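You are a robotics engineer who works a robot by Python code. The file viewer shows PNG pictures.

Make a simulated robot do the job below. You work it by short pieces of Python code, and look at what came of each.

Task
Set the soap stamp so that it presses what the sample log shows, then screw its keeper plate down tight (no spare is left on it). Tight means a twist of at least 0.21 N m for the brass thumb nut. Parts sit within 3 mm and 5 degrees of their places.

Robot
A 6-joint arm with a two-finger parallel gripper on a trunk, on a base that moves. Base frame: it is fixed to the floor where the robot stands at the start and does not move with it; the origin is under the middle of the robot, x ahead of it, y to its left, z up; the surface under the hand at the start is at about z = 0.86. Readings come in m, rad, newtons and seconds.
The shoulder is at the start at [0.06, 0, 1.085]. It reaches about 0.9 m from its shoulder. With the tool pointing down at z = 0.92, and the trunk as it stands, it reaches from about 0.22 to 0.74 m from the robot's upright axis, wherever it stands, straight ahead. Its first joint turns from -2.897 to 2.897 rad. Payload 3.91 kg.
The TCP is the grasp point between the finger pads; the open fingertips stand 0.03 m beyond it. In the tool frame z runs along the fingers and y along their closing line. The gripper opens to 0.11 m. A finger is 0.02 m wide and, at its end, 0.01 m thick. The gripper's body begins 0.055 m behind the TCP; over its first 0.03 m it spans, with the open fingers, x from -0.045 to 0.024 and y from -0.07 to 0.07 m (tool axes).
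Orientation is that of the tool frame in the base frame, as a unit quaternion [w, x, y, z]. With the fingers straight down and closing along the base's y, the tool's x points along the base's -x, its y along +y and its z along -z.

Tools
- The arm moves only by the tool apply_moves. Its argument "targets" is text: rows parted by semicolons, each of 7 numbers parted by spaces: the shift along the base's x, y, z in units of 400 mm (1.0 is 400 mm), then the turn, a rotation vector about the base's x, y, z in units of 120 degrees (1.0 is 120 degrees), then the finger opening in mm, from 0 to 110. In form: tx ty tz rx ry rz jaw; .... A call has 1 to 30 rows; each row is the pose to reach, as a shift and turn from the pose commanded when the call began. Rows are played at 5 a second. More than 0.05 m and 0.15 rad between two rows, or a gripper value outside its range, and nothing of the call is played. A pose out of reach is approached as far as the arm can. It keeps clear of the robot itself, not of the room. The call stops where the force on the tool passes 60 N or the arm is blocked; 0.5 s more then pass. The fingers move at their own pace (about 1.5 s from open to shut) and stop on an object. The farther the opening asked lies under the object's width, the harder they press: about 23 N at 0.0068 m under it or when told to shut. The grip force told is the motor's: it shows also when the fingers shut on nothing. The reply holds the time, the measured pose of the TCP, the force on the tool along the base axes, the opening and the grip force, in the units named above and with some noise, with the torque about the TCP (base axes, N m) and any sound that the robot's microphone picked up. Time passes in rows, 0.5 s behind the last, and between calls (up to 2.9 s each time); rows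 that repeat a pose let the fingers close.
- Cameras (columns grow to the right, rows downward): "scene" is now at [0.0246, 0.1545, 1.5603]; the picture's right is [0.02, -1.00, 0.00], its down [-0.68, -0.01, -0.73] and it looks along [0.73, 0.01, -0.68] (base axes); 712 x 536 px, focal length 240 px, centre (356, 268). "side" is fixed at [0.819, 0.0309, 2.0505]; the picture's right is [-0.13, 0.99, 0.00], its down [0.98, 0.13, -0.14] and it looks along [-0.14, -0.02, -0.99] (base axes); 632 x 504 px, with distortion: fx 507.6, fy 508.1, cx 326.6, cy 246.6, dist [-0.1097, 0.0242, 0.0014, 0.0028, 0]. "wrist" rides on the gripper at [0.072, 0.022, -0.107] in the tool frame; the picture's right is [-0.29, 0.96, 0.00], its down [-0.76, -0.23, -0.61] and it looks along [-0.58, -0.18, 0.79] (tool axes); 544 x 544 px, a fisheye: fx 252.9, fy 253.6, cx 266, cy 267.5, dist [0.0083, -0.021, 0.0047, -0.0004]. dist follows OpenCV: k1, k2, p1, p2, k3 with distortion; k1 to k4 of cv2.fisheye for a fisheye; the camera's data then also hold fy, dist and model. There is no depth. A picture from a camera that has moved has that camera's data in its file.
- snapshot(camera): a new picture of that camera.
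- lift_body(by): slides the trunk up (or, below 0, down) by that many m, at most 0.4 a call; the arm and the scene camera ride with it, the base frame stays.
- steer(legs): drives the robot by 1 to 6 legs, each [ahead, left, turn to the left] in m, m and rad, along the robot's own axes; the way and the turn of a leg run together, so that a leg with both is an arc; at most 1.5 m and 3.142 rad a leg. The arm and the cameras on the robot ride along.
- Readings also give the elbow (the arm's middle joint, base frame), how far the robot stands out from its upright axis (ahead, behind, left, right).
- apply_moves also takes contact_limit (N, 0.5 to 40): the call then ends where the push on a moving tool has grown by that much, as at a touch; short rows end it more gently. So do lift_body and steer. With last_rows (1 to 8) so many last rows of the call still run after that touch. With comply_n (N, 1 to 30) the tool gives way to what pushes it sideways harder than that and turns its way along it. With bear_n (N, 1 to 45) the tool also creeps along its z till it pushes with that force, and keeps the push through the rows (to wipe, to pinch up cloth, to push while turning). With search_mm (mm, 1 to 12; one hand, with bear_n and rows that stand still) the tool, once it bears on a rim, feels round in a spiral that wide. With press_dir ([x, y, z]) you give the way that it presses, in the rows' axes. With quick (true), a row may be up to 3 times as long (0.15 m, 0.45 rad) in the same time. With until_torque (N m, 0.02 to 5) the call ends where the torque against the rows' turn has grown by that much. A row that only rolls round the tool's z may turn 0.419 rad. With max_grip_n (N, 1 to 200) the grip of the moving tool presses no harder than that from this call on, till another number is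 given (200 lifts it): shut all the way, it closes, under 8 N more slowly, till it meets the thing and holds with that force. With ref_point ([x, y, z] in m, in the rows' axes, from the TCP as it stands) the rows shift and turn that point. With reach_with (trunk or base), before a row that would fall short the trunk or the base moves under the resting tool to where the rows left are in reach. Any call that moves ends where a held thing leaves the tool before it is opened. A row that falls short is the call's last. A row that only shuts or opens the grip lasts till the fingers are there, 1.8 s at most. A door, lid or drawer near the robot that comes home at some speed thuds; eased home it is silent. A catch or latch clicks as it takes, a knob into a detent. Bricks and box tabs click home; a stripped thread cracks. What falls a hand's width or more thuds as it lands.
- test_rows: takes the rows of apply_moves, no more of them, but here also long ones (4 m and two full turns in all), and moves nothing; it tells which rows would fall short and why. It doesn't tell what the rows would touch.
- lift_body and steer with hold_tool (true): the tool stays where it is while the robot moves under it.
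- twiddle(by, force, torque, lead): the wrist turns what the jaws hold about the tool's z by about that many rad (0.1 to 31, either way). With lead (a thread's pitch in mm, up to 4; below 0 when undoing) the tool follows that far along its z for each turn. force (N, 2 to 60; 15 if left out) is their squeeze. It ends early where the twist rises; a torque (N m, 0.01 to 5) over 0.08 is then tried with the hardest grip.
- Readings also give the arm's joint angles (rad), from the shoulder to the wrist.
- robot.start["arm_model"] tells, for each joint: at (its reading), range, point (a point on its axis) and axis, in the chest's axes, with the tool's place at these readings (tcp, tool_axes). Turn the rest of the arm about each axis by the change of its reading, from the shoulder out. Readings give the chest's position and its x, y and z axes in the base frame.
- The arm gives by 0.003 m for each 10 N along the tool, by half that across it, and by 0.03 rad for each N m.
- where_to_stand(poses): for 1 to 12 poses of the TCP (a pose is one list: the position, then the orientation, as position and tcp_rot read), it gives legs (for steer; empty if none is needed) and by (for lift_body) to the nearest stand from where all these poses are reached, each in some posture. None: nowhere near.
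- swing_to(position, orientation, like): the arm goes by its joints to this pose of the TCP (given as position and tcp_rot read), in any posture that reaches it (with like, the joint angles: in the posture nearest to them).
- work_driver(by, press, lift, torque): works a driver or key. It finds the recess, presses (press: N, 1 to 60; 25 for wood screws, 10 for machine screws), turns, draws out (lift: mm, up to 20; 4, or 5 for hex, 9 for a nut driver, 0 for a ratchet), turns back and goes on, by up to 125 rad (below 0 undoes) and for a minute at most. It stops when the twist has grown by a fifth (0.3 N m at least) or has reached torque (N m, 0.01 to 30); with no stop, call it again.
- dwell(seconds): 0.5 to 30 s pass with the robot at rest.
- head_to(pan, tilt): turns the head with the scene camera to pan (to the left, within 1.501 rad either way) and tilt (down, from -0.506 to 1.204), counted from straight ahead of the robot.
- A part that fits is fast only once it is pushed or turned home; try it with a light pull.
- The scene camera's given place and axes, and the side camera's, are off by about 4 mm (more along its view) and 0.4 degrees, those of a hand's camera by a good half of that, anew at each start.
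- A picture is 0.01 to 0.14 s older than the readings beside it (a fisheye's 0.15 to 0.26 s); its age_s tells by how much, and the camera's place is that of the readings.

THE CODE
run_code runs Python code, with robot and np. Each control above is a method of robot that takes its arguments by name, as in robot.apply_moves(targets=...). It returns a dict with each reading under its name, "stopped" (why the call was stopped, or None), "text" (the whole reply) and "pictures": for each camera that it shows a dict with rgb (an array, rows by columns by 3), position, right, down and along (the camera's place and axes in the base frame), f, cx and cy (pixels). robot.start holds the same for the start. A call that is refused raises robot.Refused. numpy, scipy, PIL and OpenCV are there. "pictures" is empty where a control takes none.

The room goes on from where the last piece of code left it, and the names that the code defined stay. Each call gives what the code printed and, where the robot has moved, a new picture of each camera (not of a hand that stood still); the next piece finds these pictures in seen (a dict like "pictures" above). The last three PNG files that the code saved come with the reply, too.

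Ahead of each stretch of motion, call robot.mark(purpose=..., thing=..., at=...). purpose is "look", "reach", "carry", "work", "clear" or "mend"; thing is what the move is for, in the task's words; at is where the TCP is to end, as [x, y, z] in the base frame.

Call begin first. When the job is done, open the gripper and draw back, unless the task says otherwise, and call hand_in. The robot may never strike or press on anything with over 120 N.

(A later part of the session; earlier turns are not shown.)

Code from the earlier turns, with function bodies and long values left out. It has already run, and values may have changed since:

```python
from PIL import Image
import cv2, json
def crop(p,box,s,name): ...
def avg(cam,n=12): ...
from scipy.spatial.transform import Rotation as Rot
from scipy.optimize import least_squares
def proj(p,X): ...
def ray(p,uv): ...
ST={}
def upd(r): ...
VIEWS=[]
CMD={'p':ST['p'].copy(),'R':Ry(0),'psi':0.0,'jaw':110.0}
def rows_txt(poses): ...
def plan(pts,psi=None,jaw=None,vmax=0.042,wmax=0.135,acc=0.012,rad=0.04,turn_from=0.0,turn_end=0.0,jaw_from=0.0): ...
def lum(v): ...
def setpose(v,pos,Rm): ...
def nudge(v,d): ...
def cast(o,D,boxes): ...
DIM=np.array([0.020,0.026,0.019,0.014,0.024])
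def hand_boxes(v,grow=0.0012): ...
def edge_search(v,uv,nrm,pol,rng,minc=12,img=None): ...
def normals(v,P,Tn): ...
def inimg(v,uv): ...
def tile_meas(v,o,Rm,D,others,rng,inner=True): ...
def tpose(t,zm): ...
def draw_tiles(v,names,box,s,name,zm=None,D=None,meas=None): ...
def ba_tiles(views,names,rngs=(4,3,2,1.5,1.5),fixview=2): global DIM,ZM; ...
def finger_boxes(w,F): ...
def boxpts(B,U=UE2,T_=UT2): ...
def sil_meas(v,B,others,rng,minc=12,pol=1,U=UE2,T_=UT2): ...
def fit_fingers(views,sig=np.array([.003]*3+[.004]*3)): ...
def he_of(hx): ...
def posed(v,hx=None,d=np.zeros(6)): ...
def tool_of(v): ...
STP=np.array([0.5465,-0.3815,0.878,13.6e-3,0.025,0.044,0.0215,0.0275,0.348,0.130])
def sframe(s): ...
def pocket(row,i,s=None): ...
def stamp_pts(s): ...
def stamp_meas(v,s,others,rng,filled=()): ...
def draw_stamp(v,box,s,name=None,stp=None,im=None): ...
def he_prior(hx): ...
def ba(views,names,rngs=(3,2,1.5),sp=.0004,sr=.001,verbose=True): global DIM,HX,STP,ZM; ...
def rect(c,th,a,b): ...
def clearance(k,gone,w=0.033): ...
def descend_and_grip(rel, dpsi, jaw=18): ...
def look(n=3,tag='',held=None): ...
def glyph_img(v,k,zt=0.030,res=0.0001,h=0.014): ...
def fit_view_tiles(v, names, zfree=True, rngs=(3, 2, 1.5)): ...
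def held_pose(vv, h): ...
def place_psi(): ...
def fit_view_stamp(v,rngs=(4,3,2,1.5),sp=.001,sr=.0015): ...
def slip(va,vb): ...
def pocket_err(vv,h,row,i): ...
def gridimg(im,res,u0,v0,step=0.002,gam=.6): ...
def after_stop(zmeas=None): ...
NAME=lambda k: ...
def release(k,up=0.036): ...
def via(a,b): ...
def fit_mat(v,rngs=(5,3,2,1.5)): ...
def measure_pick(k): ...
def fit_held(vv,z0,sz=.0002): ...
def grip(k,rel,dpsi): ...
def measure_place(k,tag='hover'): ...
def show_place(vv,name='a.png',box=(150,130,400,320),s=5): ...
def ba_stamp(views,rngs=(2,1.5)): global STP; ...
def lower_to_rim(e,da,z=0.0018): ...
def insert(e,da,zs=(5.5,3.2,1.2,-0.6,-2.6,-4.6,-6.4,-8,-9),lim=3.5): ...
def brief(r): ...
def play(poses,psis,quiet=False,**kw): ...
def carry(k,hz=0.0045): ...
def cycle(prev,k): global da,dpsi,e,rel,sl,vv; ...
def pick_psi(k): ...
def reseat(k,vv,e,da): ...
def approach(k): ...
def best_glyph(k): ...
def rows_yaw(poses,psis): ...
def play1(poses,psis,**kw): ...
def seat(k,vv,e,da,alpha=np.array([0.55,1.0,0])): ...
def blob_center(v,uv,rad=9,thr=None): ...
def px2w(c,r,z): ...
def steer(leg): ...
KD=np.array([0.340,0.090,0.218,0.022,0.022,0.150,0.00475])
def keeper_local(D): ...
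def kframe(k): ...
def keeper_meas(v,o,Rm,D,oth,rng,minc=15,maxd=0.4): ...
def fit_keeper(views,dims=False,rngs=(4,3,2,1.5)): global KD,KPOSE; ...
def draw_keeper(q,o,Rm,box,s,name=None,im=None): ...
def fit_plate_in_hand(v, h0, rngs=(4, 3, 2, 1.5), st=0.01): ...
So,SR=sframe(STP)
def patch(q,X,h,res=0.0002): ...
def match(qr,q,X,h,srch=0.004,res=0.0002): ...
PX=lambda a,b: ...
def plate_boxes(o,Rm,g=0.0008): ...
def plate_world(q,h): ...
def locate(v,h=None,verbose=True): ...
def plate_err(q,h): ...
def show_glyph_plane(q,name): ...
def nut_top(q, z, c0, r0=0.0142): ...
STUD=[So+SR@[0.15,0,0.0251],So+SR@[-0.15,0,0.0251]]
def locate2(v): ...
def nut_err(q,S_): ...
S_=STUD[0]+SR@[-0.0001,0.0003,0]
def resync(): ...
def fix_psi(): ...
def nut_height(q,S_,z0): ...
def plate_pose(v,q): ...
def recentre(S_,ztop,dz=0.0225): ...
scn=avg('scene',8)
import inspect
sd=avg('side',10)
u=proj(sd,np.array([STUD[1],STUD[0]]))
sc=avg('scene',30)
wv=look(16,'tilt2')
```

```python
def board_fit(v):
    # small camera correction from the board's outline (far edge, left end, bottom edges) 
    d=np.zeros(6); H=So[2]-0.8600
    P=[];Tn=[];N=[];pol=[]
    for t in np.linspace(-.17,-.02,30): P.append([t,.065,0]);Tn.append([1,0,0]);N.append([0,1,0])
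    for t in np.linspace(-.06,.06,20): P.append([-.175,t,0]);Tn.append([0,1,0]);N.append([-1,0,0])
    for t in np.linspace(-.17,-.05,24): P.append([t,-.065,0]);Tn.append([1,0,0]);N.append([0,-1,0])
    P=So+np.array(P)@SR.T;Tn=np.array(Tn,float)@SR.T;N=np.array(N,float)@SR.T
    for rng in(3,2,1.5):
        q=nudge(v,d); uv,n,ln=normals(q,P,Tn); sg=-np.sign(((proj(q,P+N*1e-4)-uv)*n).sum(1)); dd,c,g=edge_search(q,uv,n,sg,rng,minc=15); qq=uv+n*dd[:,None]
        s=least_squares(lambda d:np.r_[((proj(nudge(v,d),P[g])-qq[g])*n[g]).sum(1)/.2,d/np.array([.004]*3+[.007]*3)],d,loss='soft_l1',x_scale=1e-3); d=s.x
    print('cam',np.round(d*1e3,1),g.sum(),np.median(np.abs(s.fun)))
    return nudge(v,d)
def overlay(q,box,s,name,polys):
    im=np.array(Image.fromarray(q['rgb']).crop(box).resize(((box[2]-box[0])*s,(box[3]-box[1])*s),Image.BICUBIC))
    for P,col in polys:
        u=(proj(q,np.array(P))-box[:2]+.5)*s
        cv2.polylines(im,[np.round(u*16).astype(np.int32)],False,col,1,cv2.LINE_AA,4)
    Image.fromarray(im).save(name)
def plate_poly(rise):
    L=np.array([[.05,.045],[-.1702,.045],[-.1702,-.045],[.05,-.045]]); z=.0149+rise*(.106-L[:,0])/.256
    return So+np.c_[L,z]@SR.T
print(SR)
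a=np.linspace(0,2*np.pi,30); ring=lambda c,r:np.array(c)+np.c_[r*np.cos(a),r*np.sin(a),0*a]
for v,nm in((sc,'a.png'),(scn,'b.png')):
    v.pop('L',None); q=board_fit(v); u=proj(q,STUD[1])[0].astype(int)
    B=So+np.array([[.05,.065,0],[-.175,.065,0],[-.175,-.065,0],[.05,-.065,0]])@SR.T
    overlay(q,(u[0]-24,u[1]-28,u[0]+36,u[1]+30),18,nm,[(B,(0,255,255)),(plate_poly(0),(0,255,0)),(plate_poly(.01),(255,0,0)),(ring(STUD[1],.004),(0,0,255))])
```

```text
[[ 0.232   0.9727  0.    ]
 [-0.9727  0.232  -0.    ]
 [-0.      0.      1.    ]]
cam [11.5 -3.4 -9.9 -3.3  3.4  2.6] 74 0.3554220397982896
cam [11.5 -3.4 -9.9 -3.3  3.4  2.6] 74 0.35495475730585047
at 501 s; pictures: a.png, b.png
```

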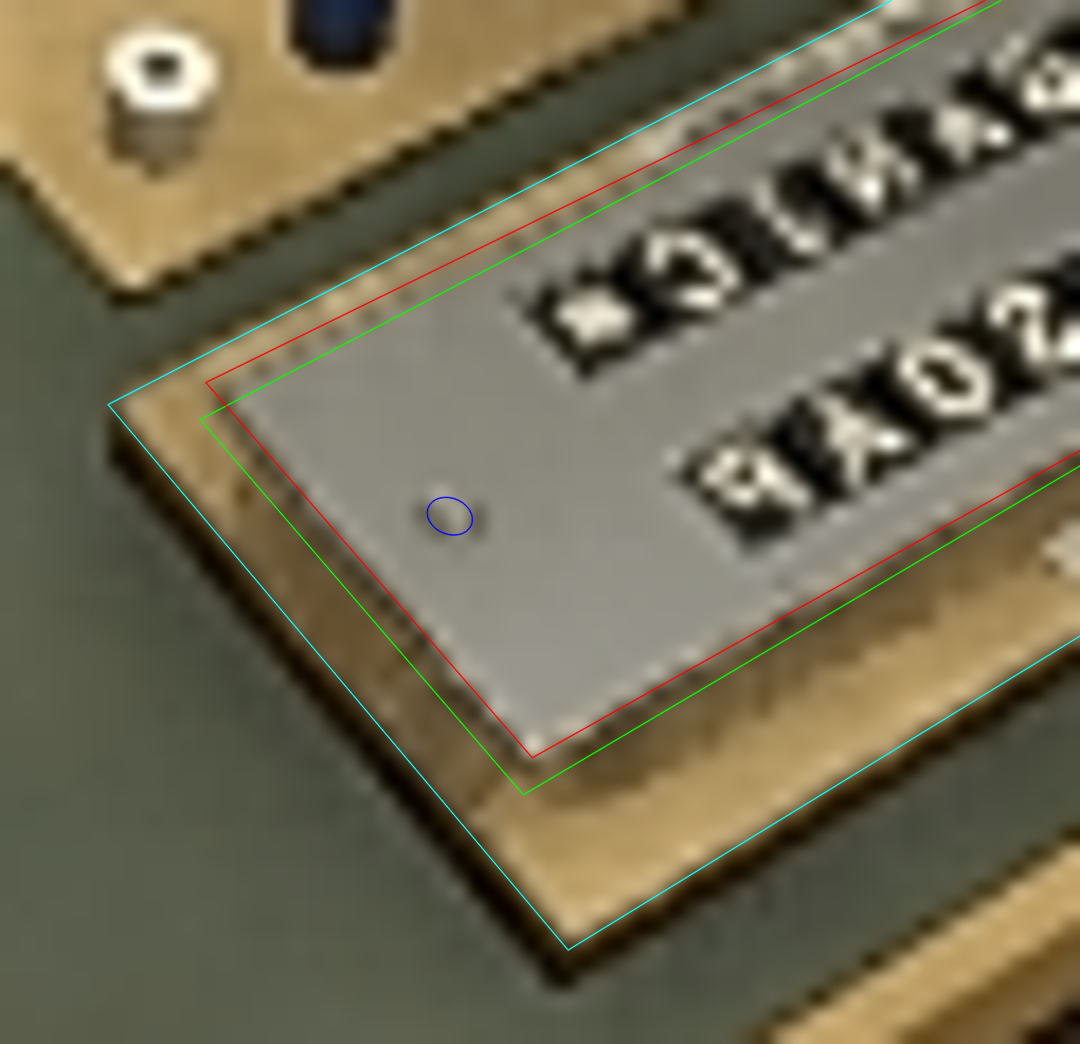

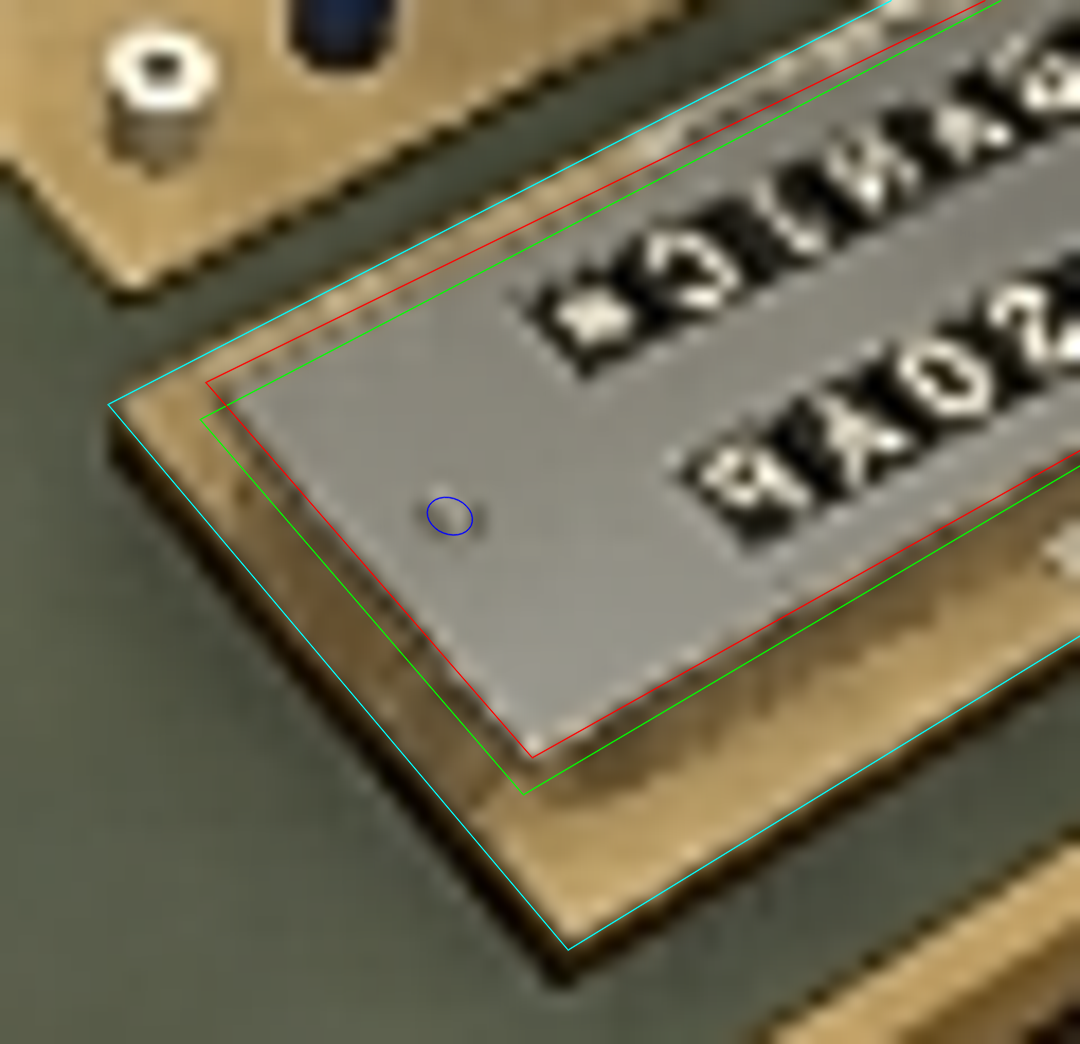

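```python
q=locate2(wv); z=nut_height(q,S_,So[2]+.030); o,_=nut_top(q,z,S_); print('nut centre vs TCP (tool axes)',np.round(q['TR'].T@(np.r_[o[0][0],z]-q['TP'])*1e3,2))
print(S_, CMD['p'], ST['p'], np.degrees(np.arccos(-ST['R'].as_matrix()[2,2])))
robot.mark(purpose="mend",thing="brass thumb nut",at=[float(x) for x in CMD['p']+[0,0,.001]])
r=upd(robot.twiddle(by=-5.0,force=15,lead=-1.4)); print(r['text']); resync(); fix_psi()
sc=avg('scene',20); q=board_fit(sc); u=proj(q,STUD[1])[0].astype(int)
overlay(q,(u[0]-24,u[1]-28,u[0]+36,u[1]+30),18,'a.png',[(B,(0,255,255)),(plate_poly(0),(0,255,0)),(plate_poly(.01),(255,0,0)),(ring(STUD[1],.004),(0,0,255))])
wv2=look(8,'backed2'); q=locate2(wv2); z=nut_height(q,S_,So[2]+.031); plate_pose(wv2,q)
```

```text
d [-0.31  0.8  -0.65  0.44  0.48  2.05] sd [0.11 0.09 0.12] edge pts 28 marks ['red', 'green', 'labelU', 'labelU', 'labelU', 'labelL', 'labelL'] med 0.34 tc [-0.3  0.8 -0.7]
nut top over board 30.76 mm side miss 0.37 r 14.59 in tool [-0.3 -0.1 19.9] vertex 1.3
nut centre vs TCP (tool axes) [-0.44  0.03 19.9 ]
[ 0.5842 -0.5261  0.9028] [ 0.5841 -0.5269  0.929 ] [ 0.5841 -0.5269  0.929 ] 0.4132395805425039
time_s: 523.1
position: [0.583, -0.5266, 0.9283]
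tcp_rot: [0.001, -0.492, 0.87, 0.004]
wrist_force: [0.1, 0.7, -0.3]
mean force: [0.19, 0.22, -0.01]
ft_torque: [0.0, 0.03, 0.04]
gripper_width: 0.045
finger_force: 0.1
joint angles: [0.806, 1.258, 0.0, 0.492, 0.005, 1.398, -1.836]
elbow: [0.3554, -0.2953, 1.2235]
trunk travel left (down, up): [-0.525, 0.065]
robot x, y, heading: [0.0631, -0.0538, 0.001]
stands out: [0.579, 0.296, 0.296, 0.552]
chest position: [0.065, -0.0508, 1.0849]
chest axes: [[1.0, 0.0014, -0.0009], [-0.0014, 1.0, 0.0008], [0.0009, -0.0008, 1.0]]
head pan, tilt: [-0.3, 0.62]
fingers rolled: -4.992
strokes: 3
cam [11.8 -3.5 -9.1 -3.2  4.4  3.1] 74 0.2976503365797809
d [-0.3  -0.47  0.69 -0.06 -0.2   0.57] sd [0.14 0.21 0.25] edge pts 24 marks ['labelL', 'labelL', 'labelL'] med 0.22 tc [-0.3 -0.5  0.7]
nut top over board 30.31 mm side miss 0.34 r 14.06 in tool [-1.6 -0.6 21. ] vertex -8.8
plate holes [array([-149.8,    0.6,   15.9]), array([150.1,   0.5,  14.1])] 58
at 523 s; pictures: scene, wrist, side, a.png
```

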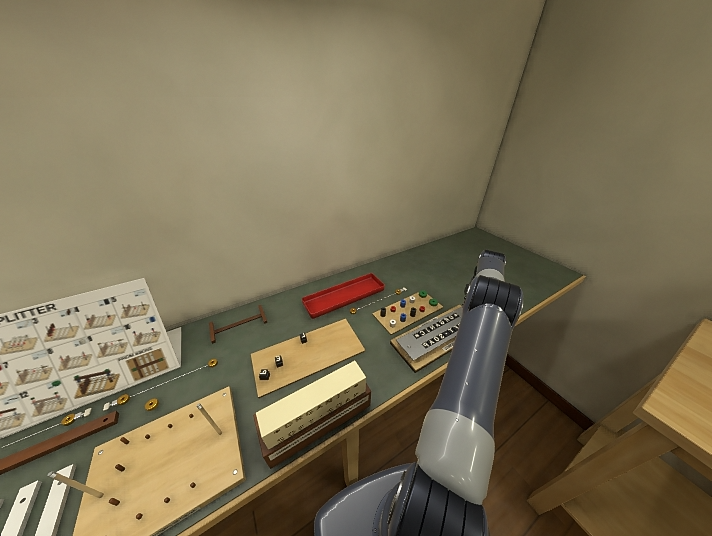

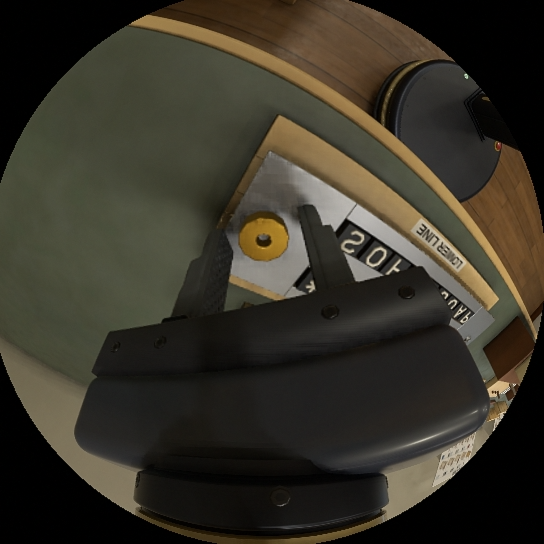

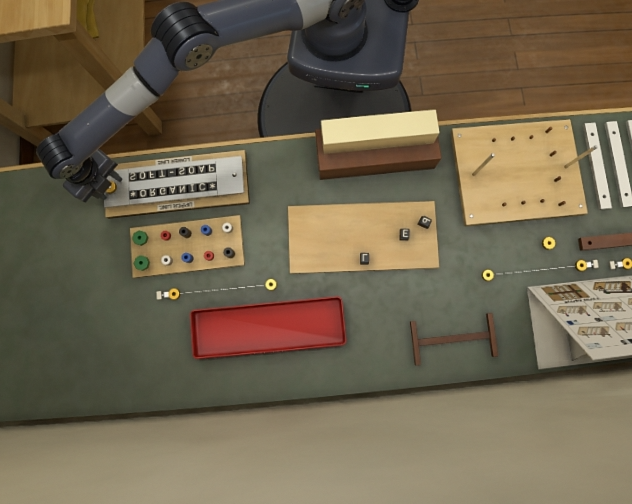

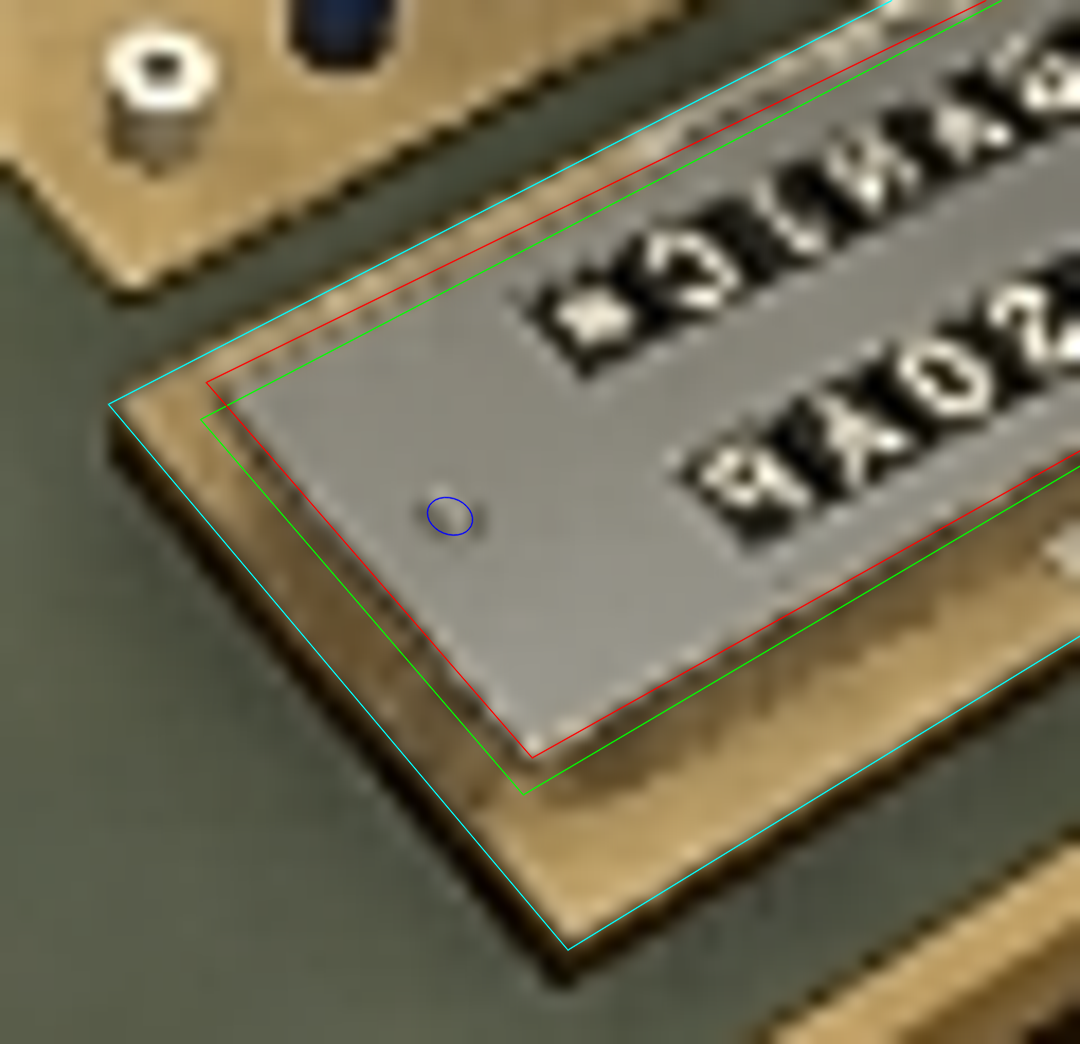

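```python
wv2=look(24,'backed2b'); q=locate2(wv2)
def full_poly(rise,sh=(0,0)):
    L=np.array([[x,-.045] for x in np.linspace(.17,-.1702,30)]+[[-.1702,y] for y in np.linspace(-.045,.045,8)]); z=.0149+rise*(.106-L[:,0])/.256
    return So+np.c_[L+sh,z]@SR.T
Bf=So+np.array([[x,-.065,0] for x in np.linspace(.175,-.175,30)]+[[-.175,y,0] for y in np.linspace(-.065,.065,8)])@SR.T
overlay(q,(400,240,510,350),10,'a.png',[(Bf,(0,255,255)),(full_poly(0),(0,255,0)),(full_poly(.01),(255,0,0))])
crop(wv2,(400,240,510,350),10,'b.png')
sd=avg('side',30); crop(sd,(170,140,260,215),12,'c.png')
```

```text
d [-0.3  -0.48  0.69 -0.06 -0.21  0.57] sd [0.14 0.21 0.25] edge pts 24 marks ['labelL', 'labelL', 'labelL'] med 0.21 tc [-0.3 -0.5  0.7]
at 523 s; pictures: a.png, b.png, c.png
```

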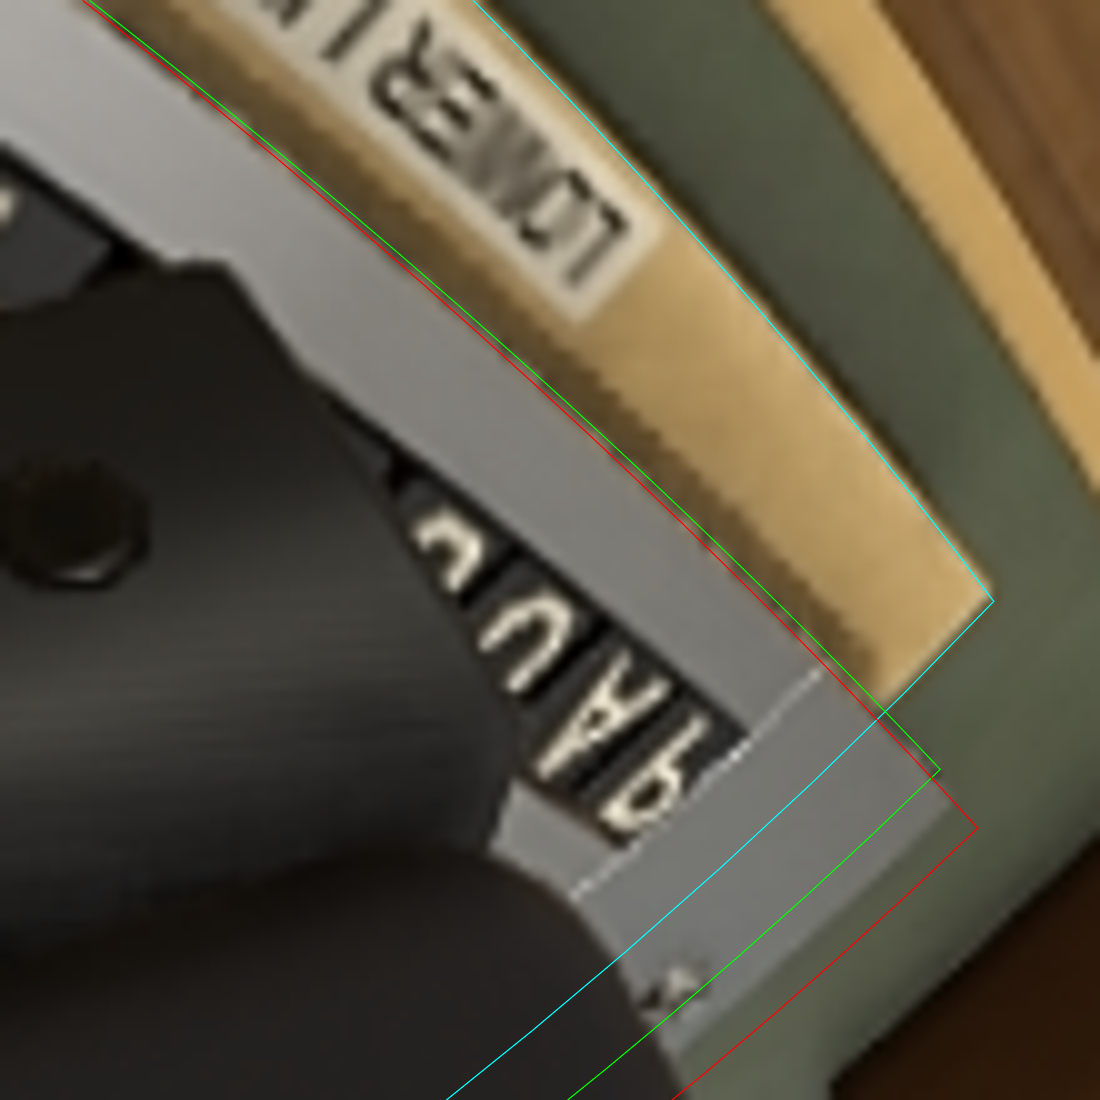

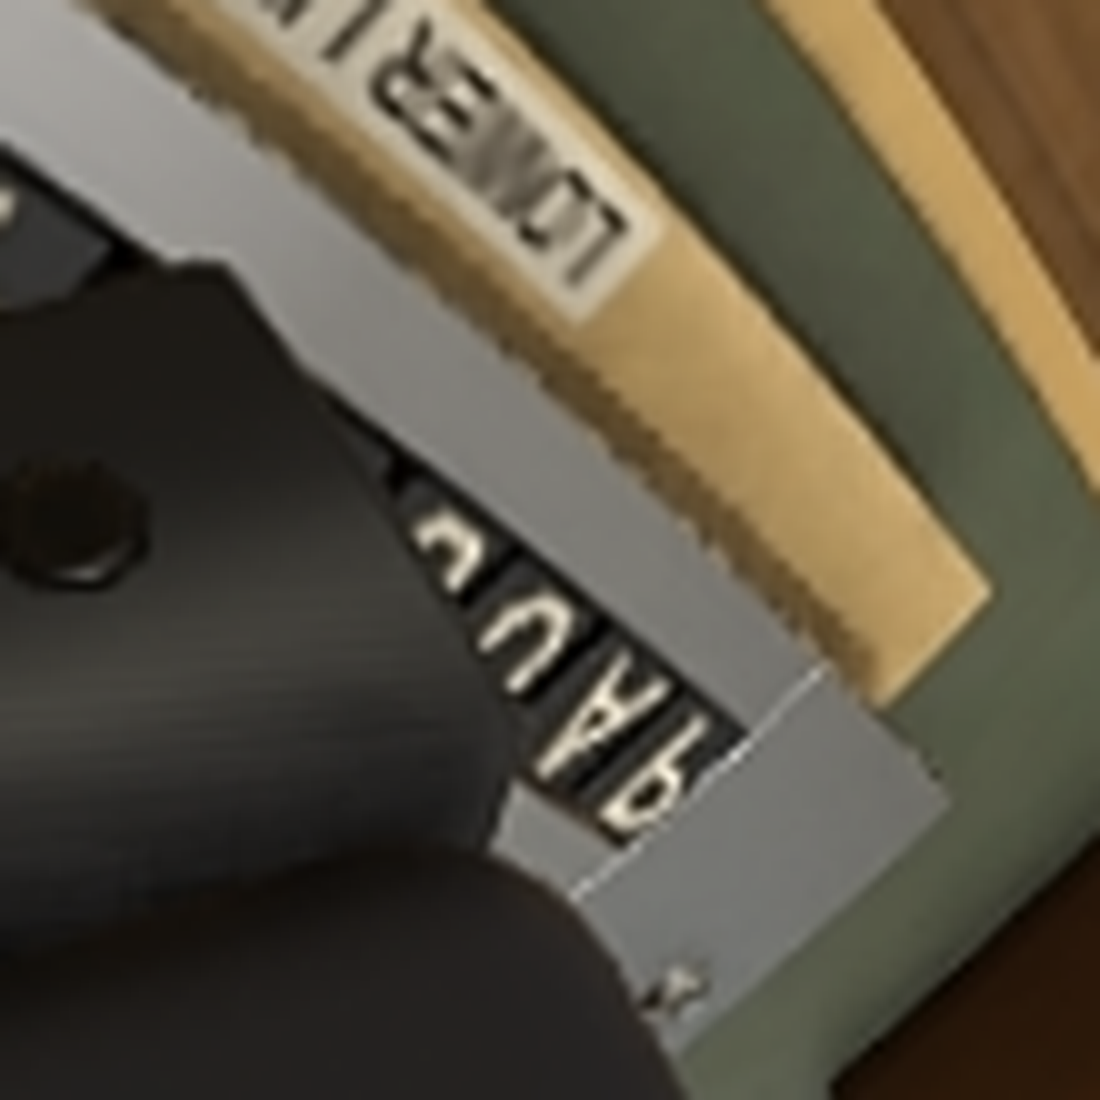

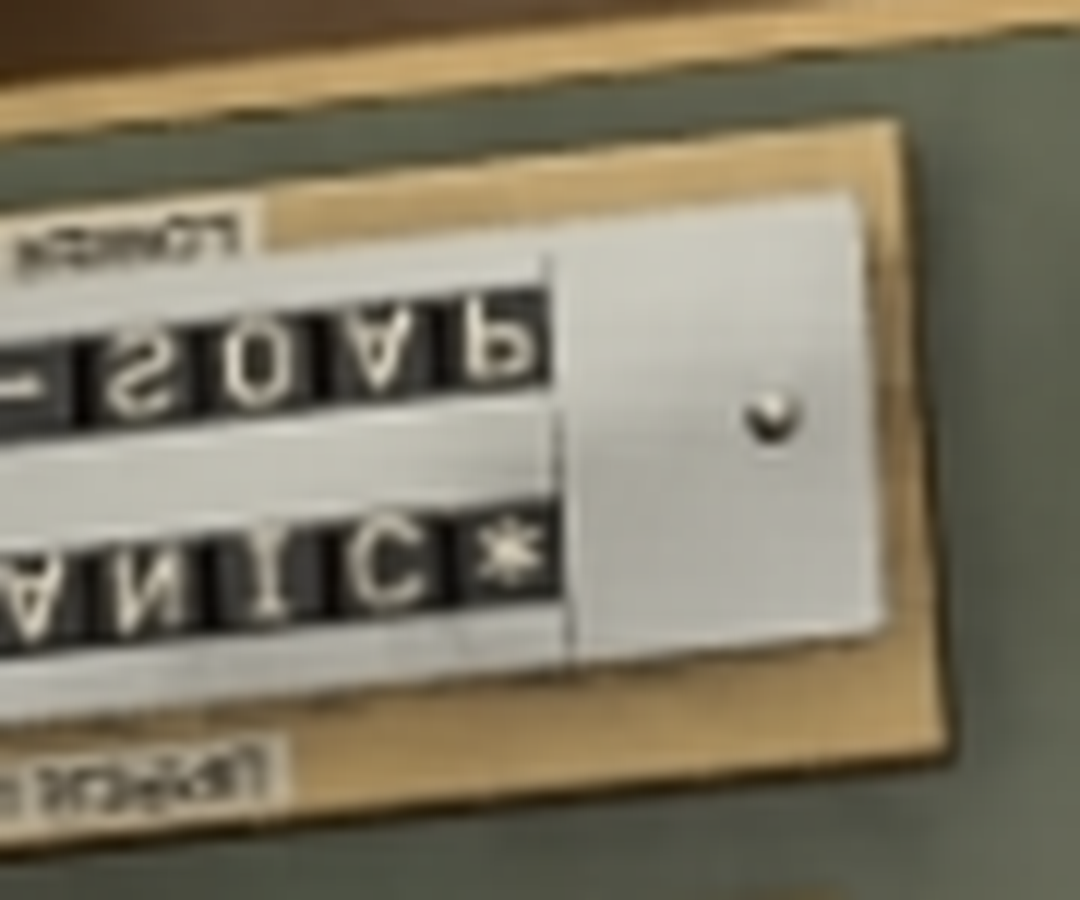

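```python
best=[]
for i,v in enumerate(VIEWS[:94]):
    q=posed(v,None,v.get('d',np.zeros(6))[:6] if v.get('d') is not None else np.zeros(6))
    for k in (0,1):
        X=STUD[k]-[0,0,.008]; u=proj(q,X)[0]; dv=X-q['position']; dist=np.linalg.norm(dv)
        if np.hypot(*(u-[266,267]))<250 and cast(q['position'],ray(q,u),hand_boxes(q))[1][0]<0:
            side=np.linalg.norm(dv[:2])/dist
            best.append((side/dist,i,k,v['tag'],np.round(u),round(dist,3),round(side,2)))
best.sort(key=lambda b:-b[0])
for b in best[:12]: print(b)
ims=[]
for b in best[:8]:
    v=VIEWS[b[1]]; u=b[4].astype(int); ims.append(np.array(Image.fromarray(v['rgb']).crop((u[0]-28,u[1]-28,u[0]+28,u[1]+28)).resize((392,392),Image.BICUBIC)))
Image.fromarray(np.vstack([np.hstack(ims[:4]),np.hstack(ims[4:])])).save('a.png')
```

```text
(np.float64(2.9953557197174936), 73, 1, 'seated U2', array([156.,  82.]), np.float64(0.136), np.float64(0.41))
(np.float64(2.916911684454127), 61, 1, 'gripped N', array([ 51., 327.]), np.float64(0.318), np.float64(0.93))
(np.float64(2.787606048760346), 86, 1, 'seated U0', array([190., 167.]), np.float64(0.132), np.float64(0.37))
(np.float64(2.7670503318951005), 72, 1, 'seated U2', array([161.,  81.]), np.float64(0.141), np.float64(0.39))
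(np.float64(2.741160780710318), 71, 1, 'hover U2', array([160.,  78.]), np.float64(0.145), np.float64(0.4))
(np.float64(2.665057775294841), 60, 1, 'hover N', array([ 63., 304.]), np.float64(0.333), np.float64(0.89))
(np.float64(2.5780596652597065), 82, 1, 'seated U1', array([174., 123.]), np.float64(0.133), np.float64(0.34))
(np.float64(2.395360732896028), 81, 1, 'seated U1', array([178., 124.]), np.float64(0.138), np.float64(0.33))
(np.float64(2.3876723648057876), 85, 1, 'hover U0', array([197., 162.]), np.float64(0.142), np.float64(0.34))
(np.float64(2.252667684653249), 80, 1, 'hover U1', array([181., 122.]), np.float64(0.141), np.float64(0.32))
(np.float64(1.8190435919382422), 87, 1, 'released *a', array([203., 153.]), np.float64(0.166), np.float64(0.3))
(np.float64(1.809714136019189), 68, 1, 'seated L2', array([244.,  47.]), np.float64(0.128), np.float64(0.23))
at 523 s; pictures: a.png
```

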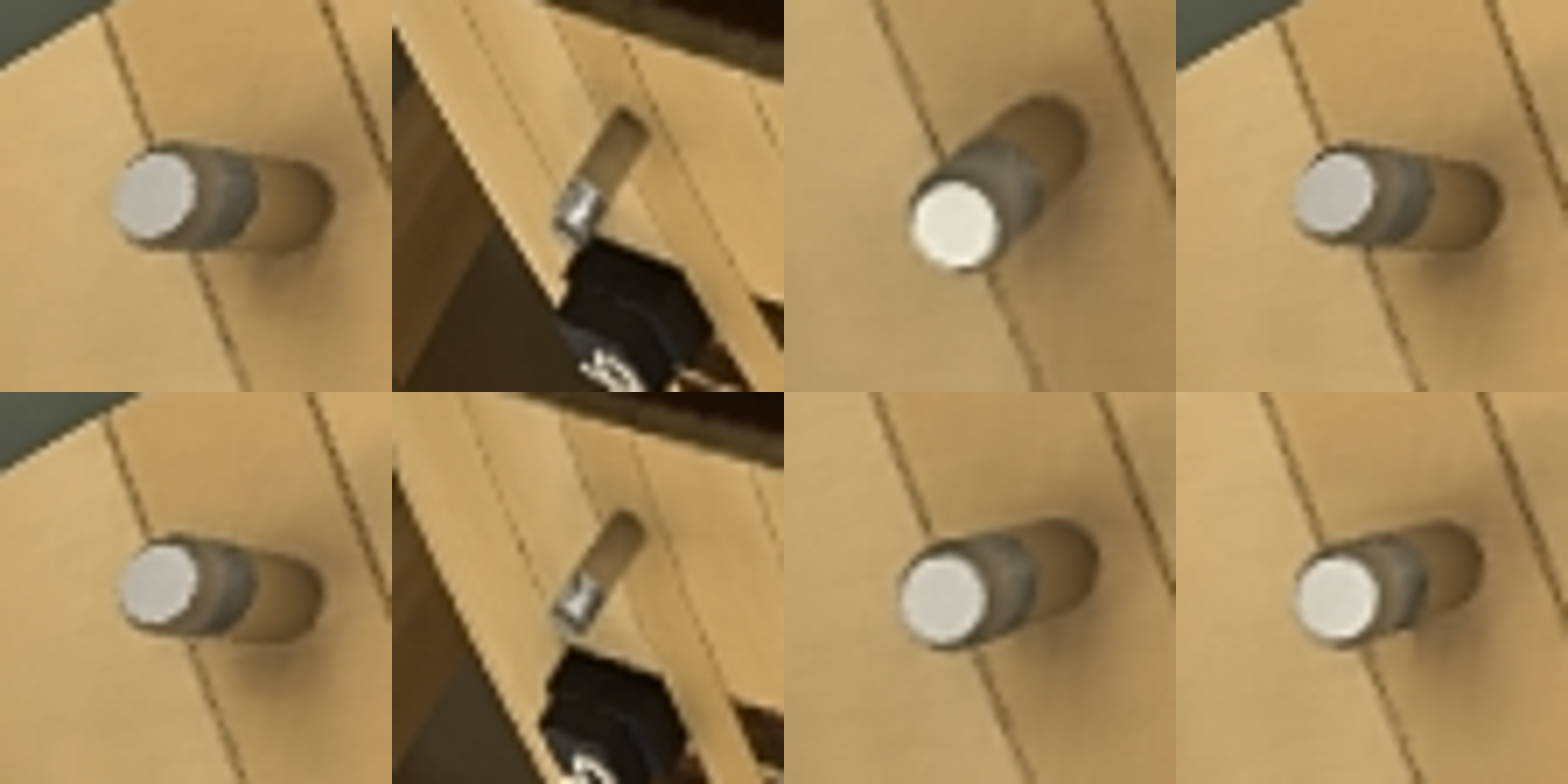

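```python
print(CMD['psi'],CMD['p'])
tgt=np.r_[STUD[1][:2],0.945]
robot.mark(purpose="mend",thing="keeper plate",at=[float(x) for x in tgt])
p0=CMD['p'].copy()
poses,psis=plan([[p0[0],p0[1],0.962],np.r_[STUD[1][:2]+SR[:2,0]*0.02,0.962],tgt],psi=place_psi(),jaw=40,rad=0.018,turn_from=0.02,jaw_from=0.04)
print(len(poses)); print(robot.test_rows(targets=rows_txt(poses[:30]))['text'])
r=play(poses,psis)
vl=look(12,'left end hover')
crop(vl,(130,60,410,340),4,'a.png')
```

```text
58.978789371958925 [ 0.583  -0.5266  0.9283]
20
every row is in reach
t 528.2 p [0.5139, -0.2338, 0.9462] yaw -76.5 lean [ 0.29 -0.37] F [0.2, -0.1, 1.1] T [0.02, 0.04, -0.02] w 0.0401 gf 0.0 stop
at 528 s; pictures: scene, wrist, side, a.png
```

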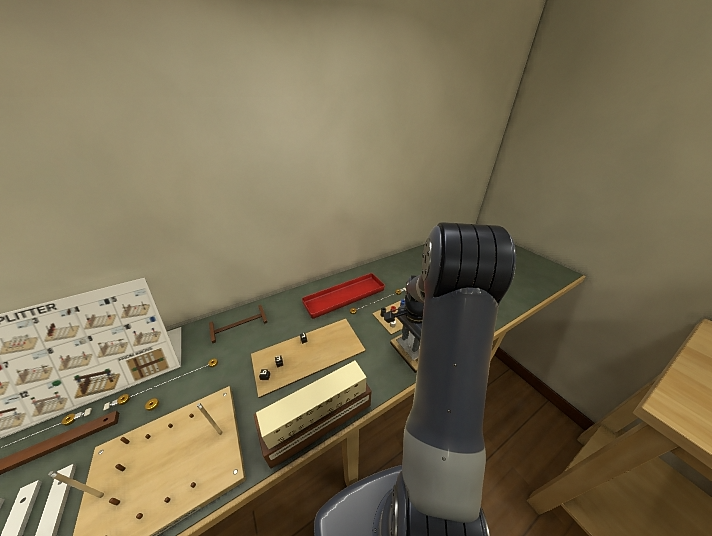

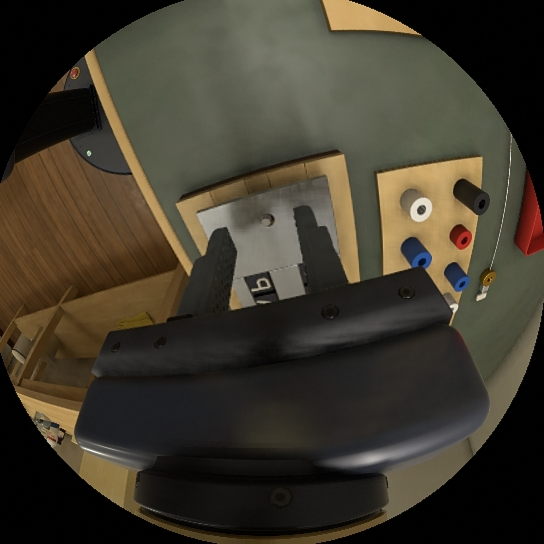

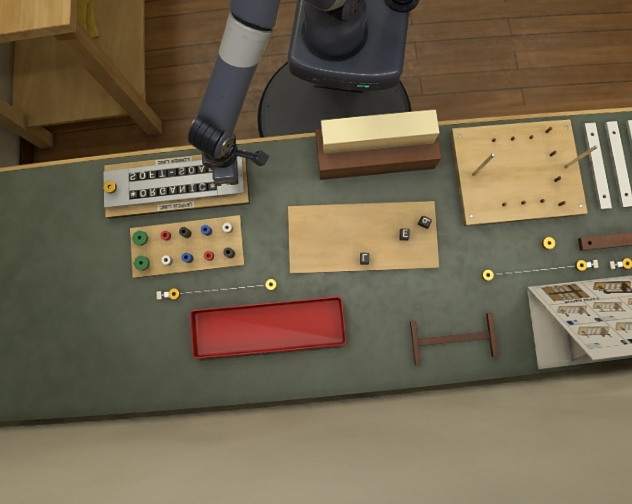

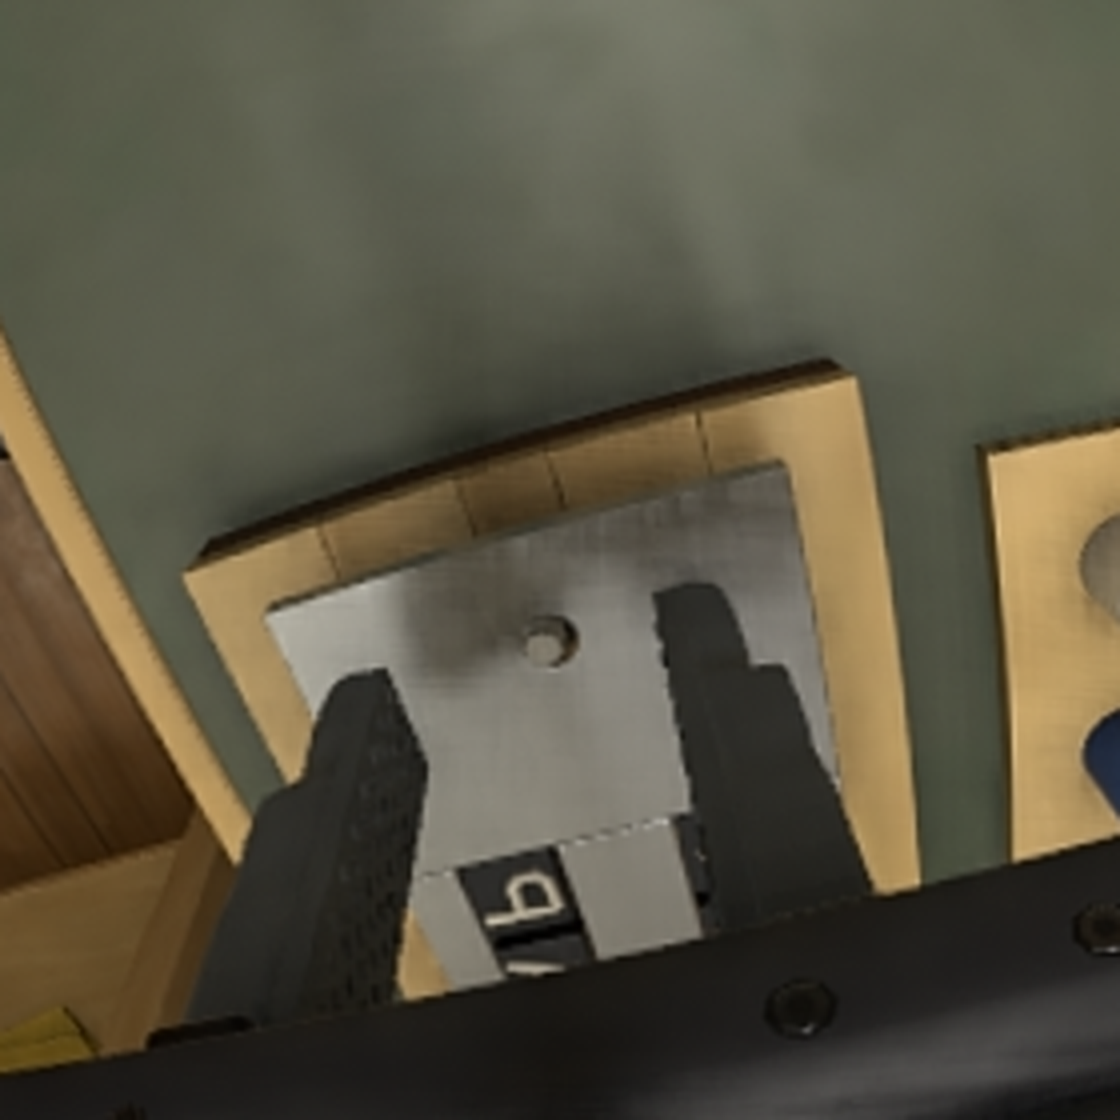

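```python
vl=look(24,'left end hover b'); crop(vl,(247,200,287,240),24,'a.png')
q=locate2(vl); o,Rm=plate_pose(vl,q); print(Rot.from_matrix(SR.T@Rm).as_rotvec(degrees=True))
hole=o+Rm@[-.15,0,0]
overlay(q,(170,140,360,310),6,'b.png',[(o+np.array([[-.1,.045,0],[-.135,.045,0],[-.1702,.045,0],[-.1702,.02,0],[-.1702,0,0],[-.1702,-.02,0],[-.1702,-.045,0],[-.135,-.045,0],[-.1,-.045,0]])@Rm.T,(255,0,0)),(Bf,(0,255,255)),(ring(hole,.0046),(255,0,0)),(ring(STUD[1],.0032),(0,0,255))])
```

```text
d [-0.7   0.99  0.2   0.13  0.03 -0.4 ] sd [0.14 0.2  0.22] edge pts 24 marks [] med 0.21 tc [-1.1  1.6  1.4]
plate holes [array([-148.1,    0.5,   18.7]), array([151.9,   0.2,  15.3])] 38
[ 0.0296  0.6487 -0.0673]
at 528 s; pictures: a.png, b.png
```

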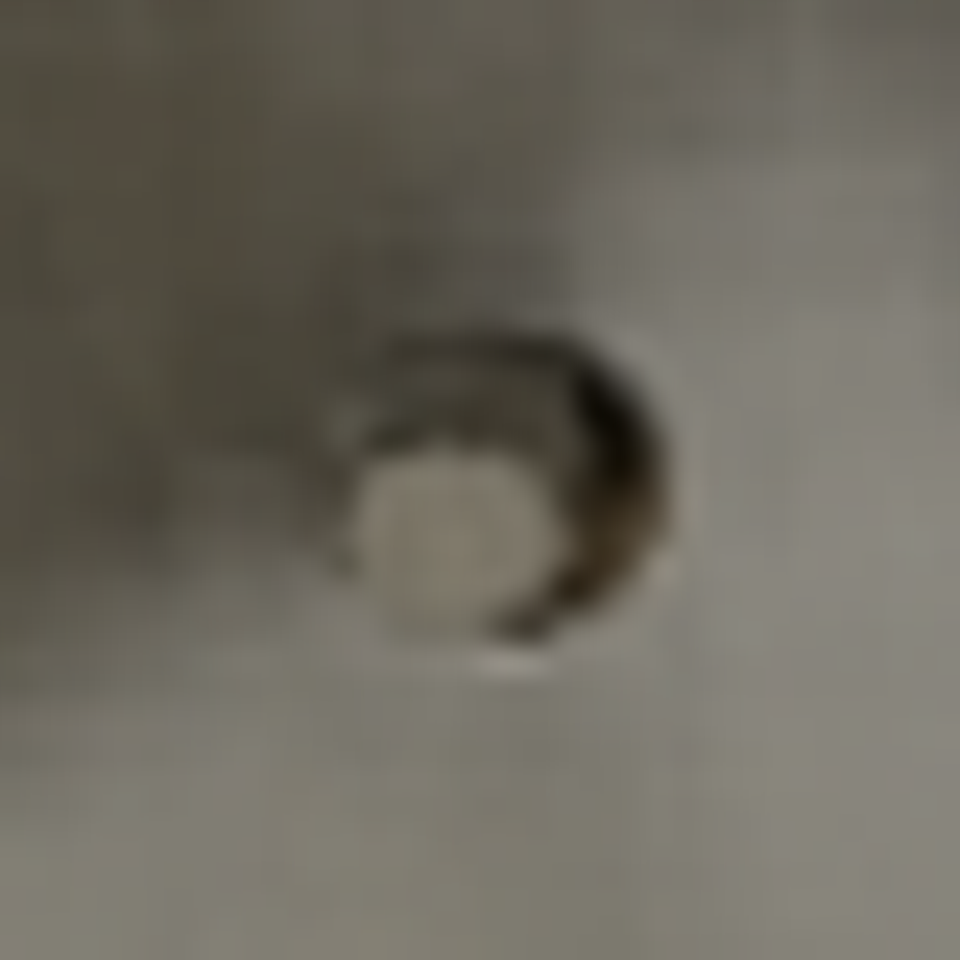

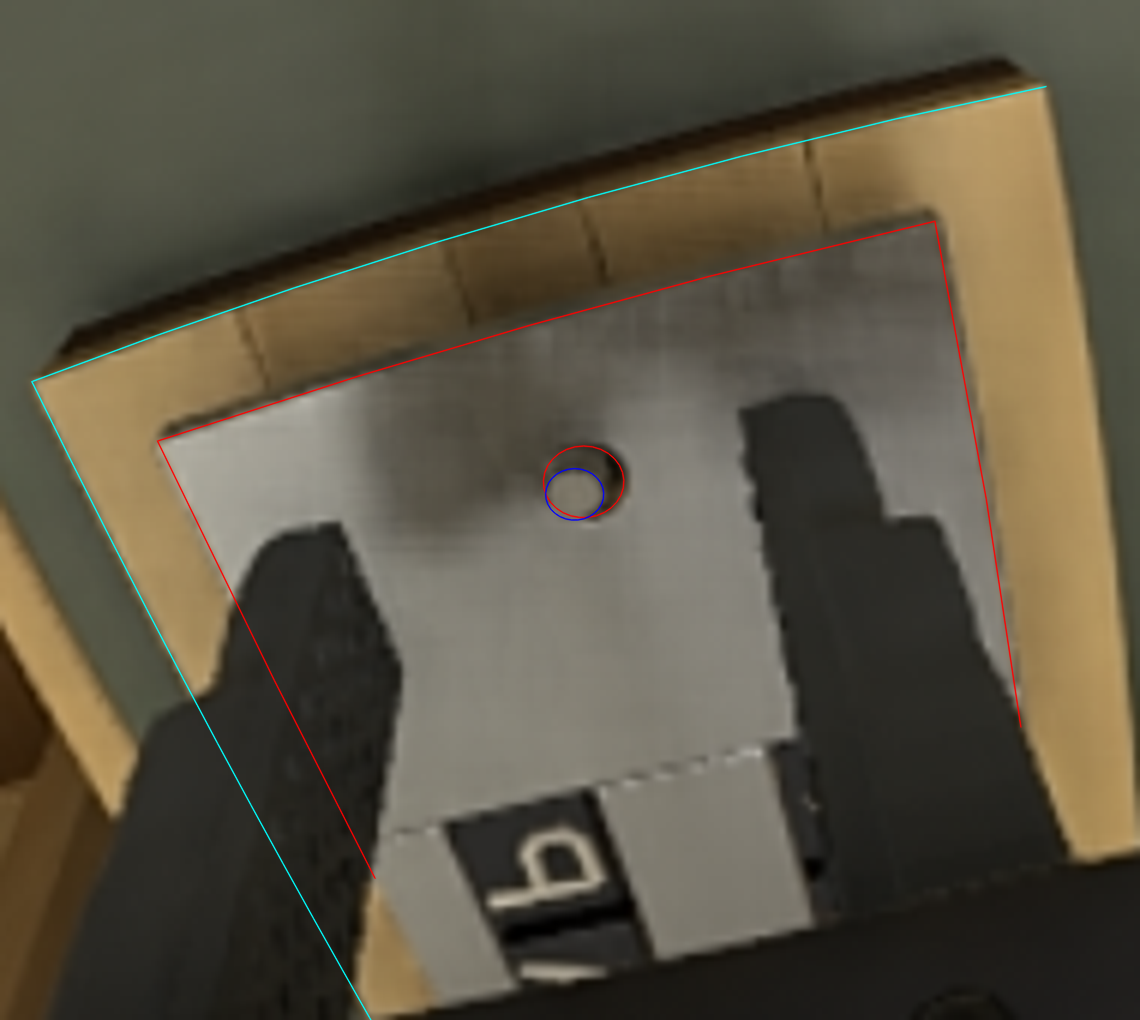

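```python
tgt=np.r_[STUD[1][:2],0.9185]+SR@[0.0,0.0008,0]
robot.mark(purpose="mend",thing="keeper plate",at=[float(x) for x in tgt])
R_=CMD['R']; p0=CMD['p'].copy()
poses=[(p0+(tgt-p0)*f,R_,104) for f in(.04,.1,.17,.25,.35,.5,.7,.88,1)]
r=play(poses,[CMD['psi']]*len(poses),contact_limit=6)
vl2=look(16,'left end open'); q=locate2(vl2); o,Rm=plate_pose(vl2,q); print('TCP local',np.round(SR.T@(q['TP']-So)*1e3,1))
crop(vl2,(120,100,420,340),4,'a.png')
```

```text
t 530.4 p [0.516, -0.2347, 0.9207] yaw -76.5 lean [-0.03 -0.41] F [0.1, -0.4, -1.2] T [0.0, -0.01, -0.02] w 0.1037 gf 0.2 stop 
d [ 0.24  0.36 -0.08 -0.01 -0.11 -0.36] sd [0.15 0.19 0.27] edge pts 16 marks [] med 0.17 tc [ 1.1 -0.1  2.1]
plate holes [array([-150.1,    0.8,   19.8]), array([149.8,   0. ,  15.7])] 10
TCP local [-149.7    1.9   42.9]
at 530 s; pictures: scene, wrist, side, a.png
```

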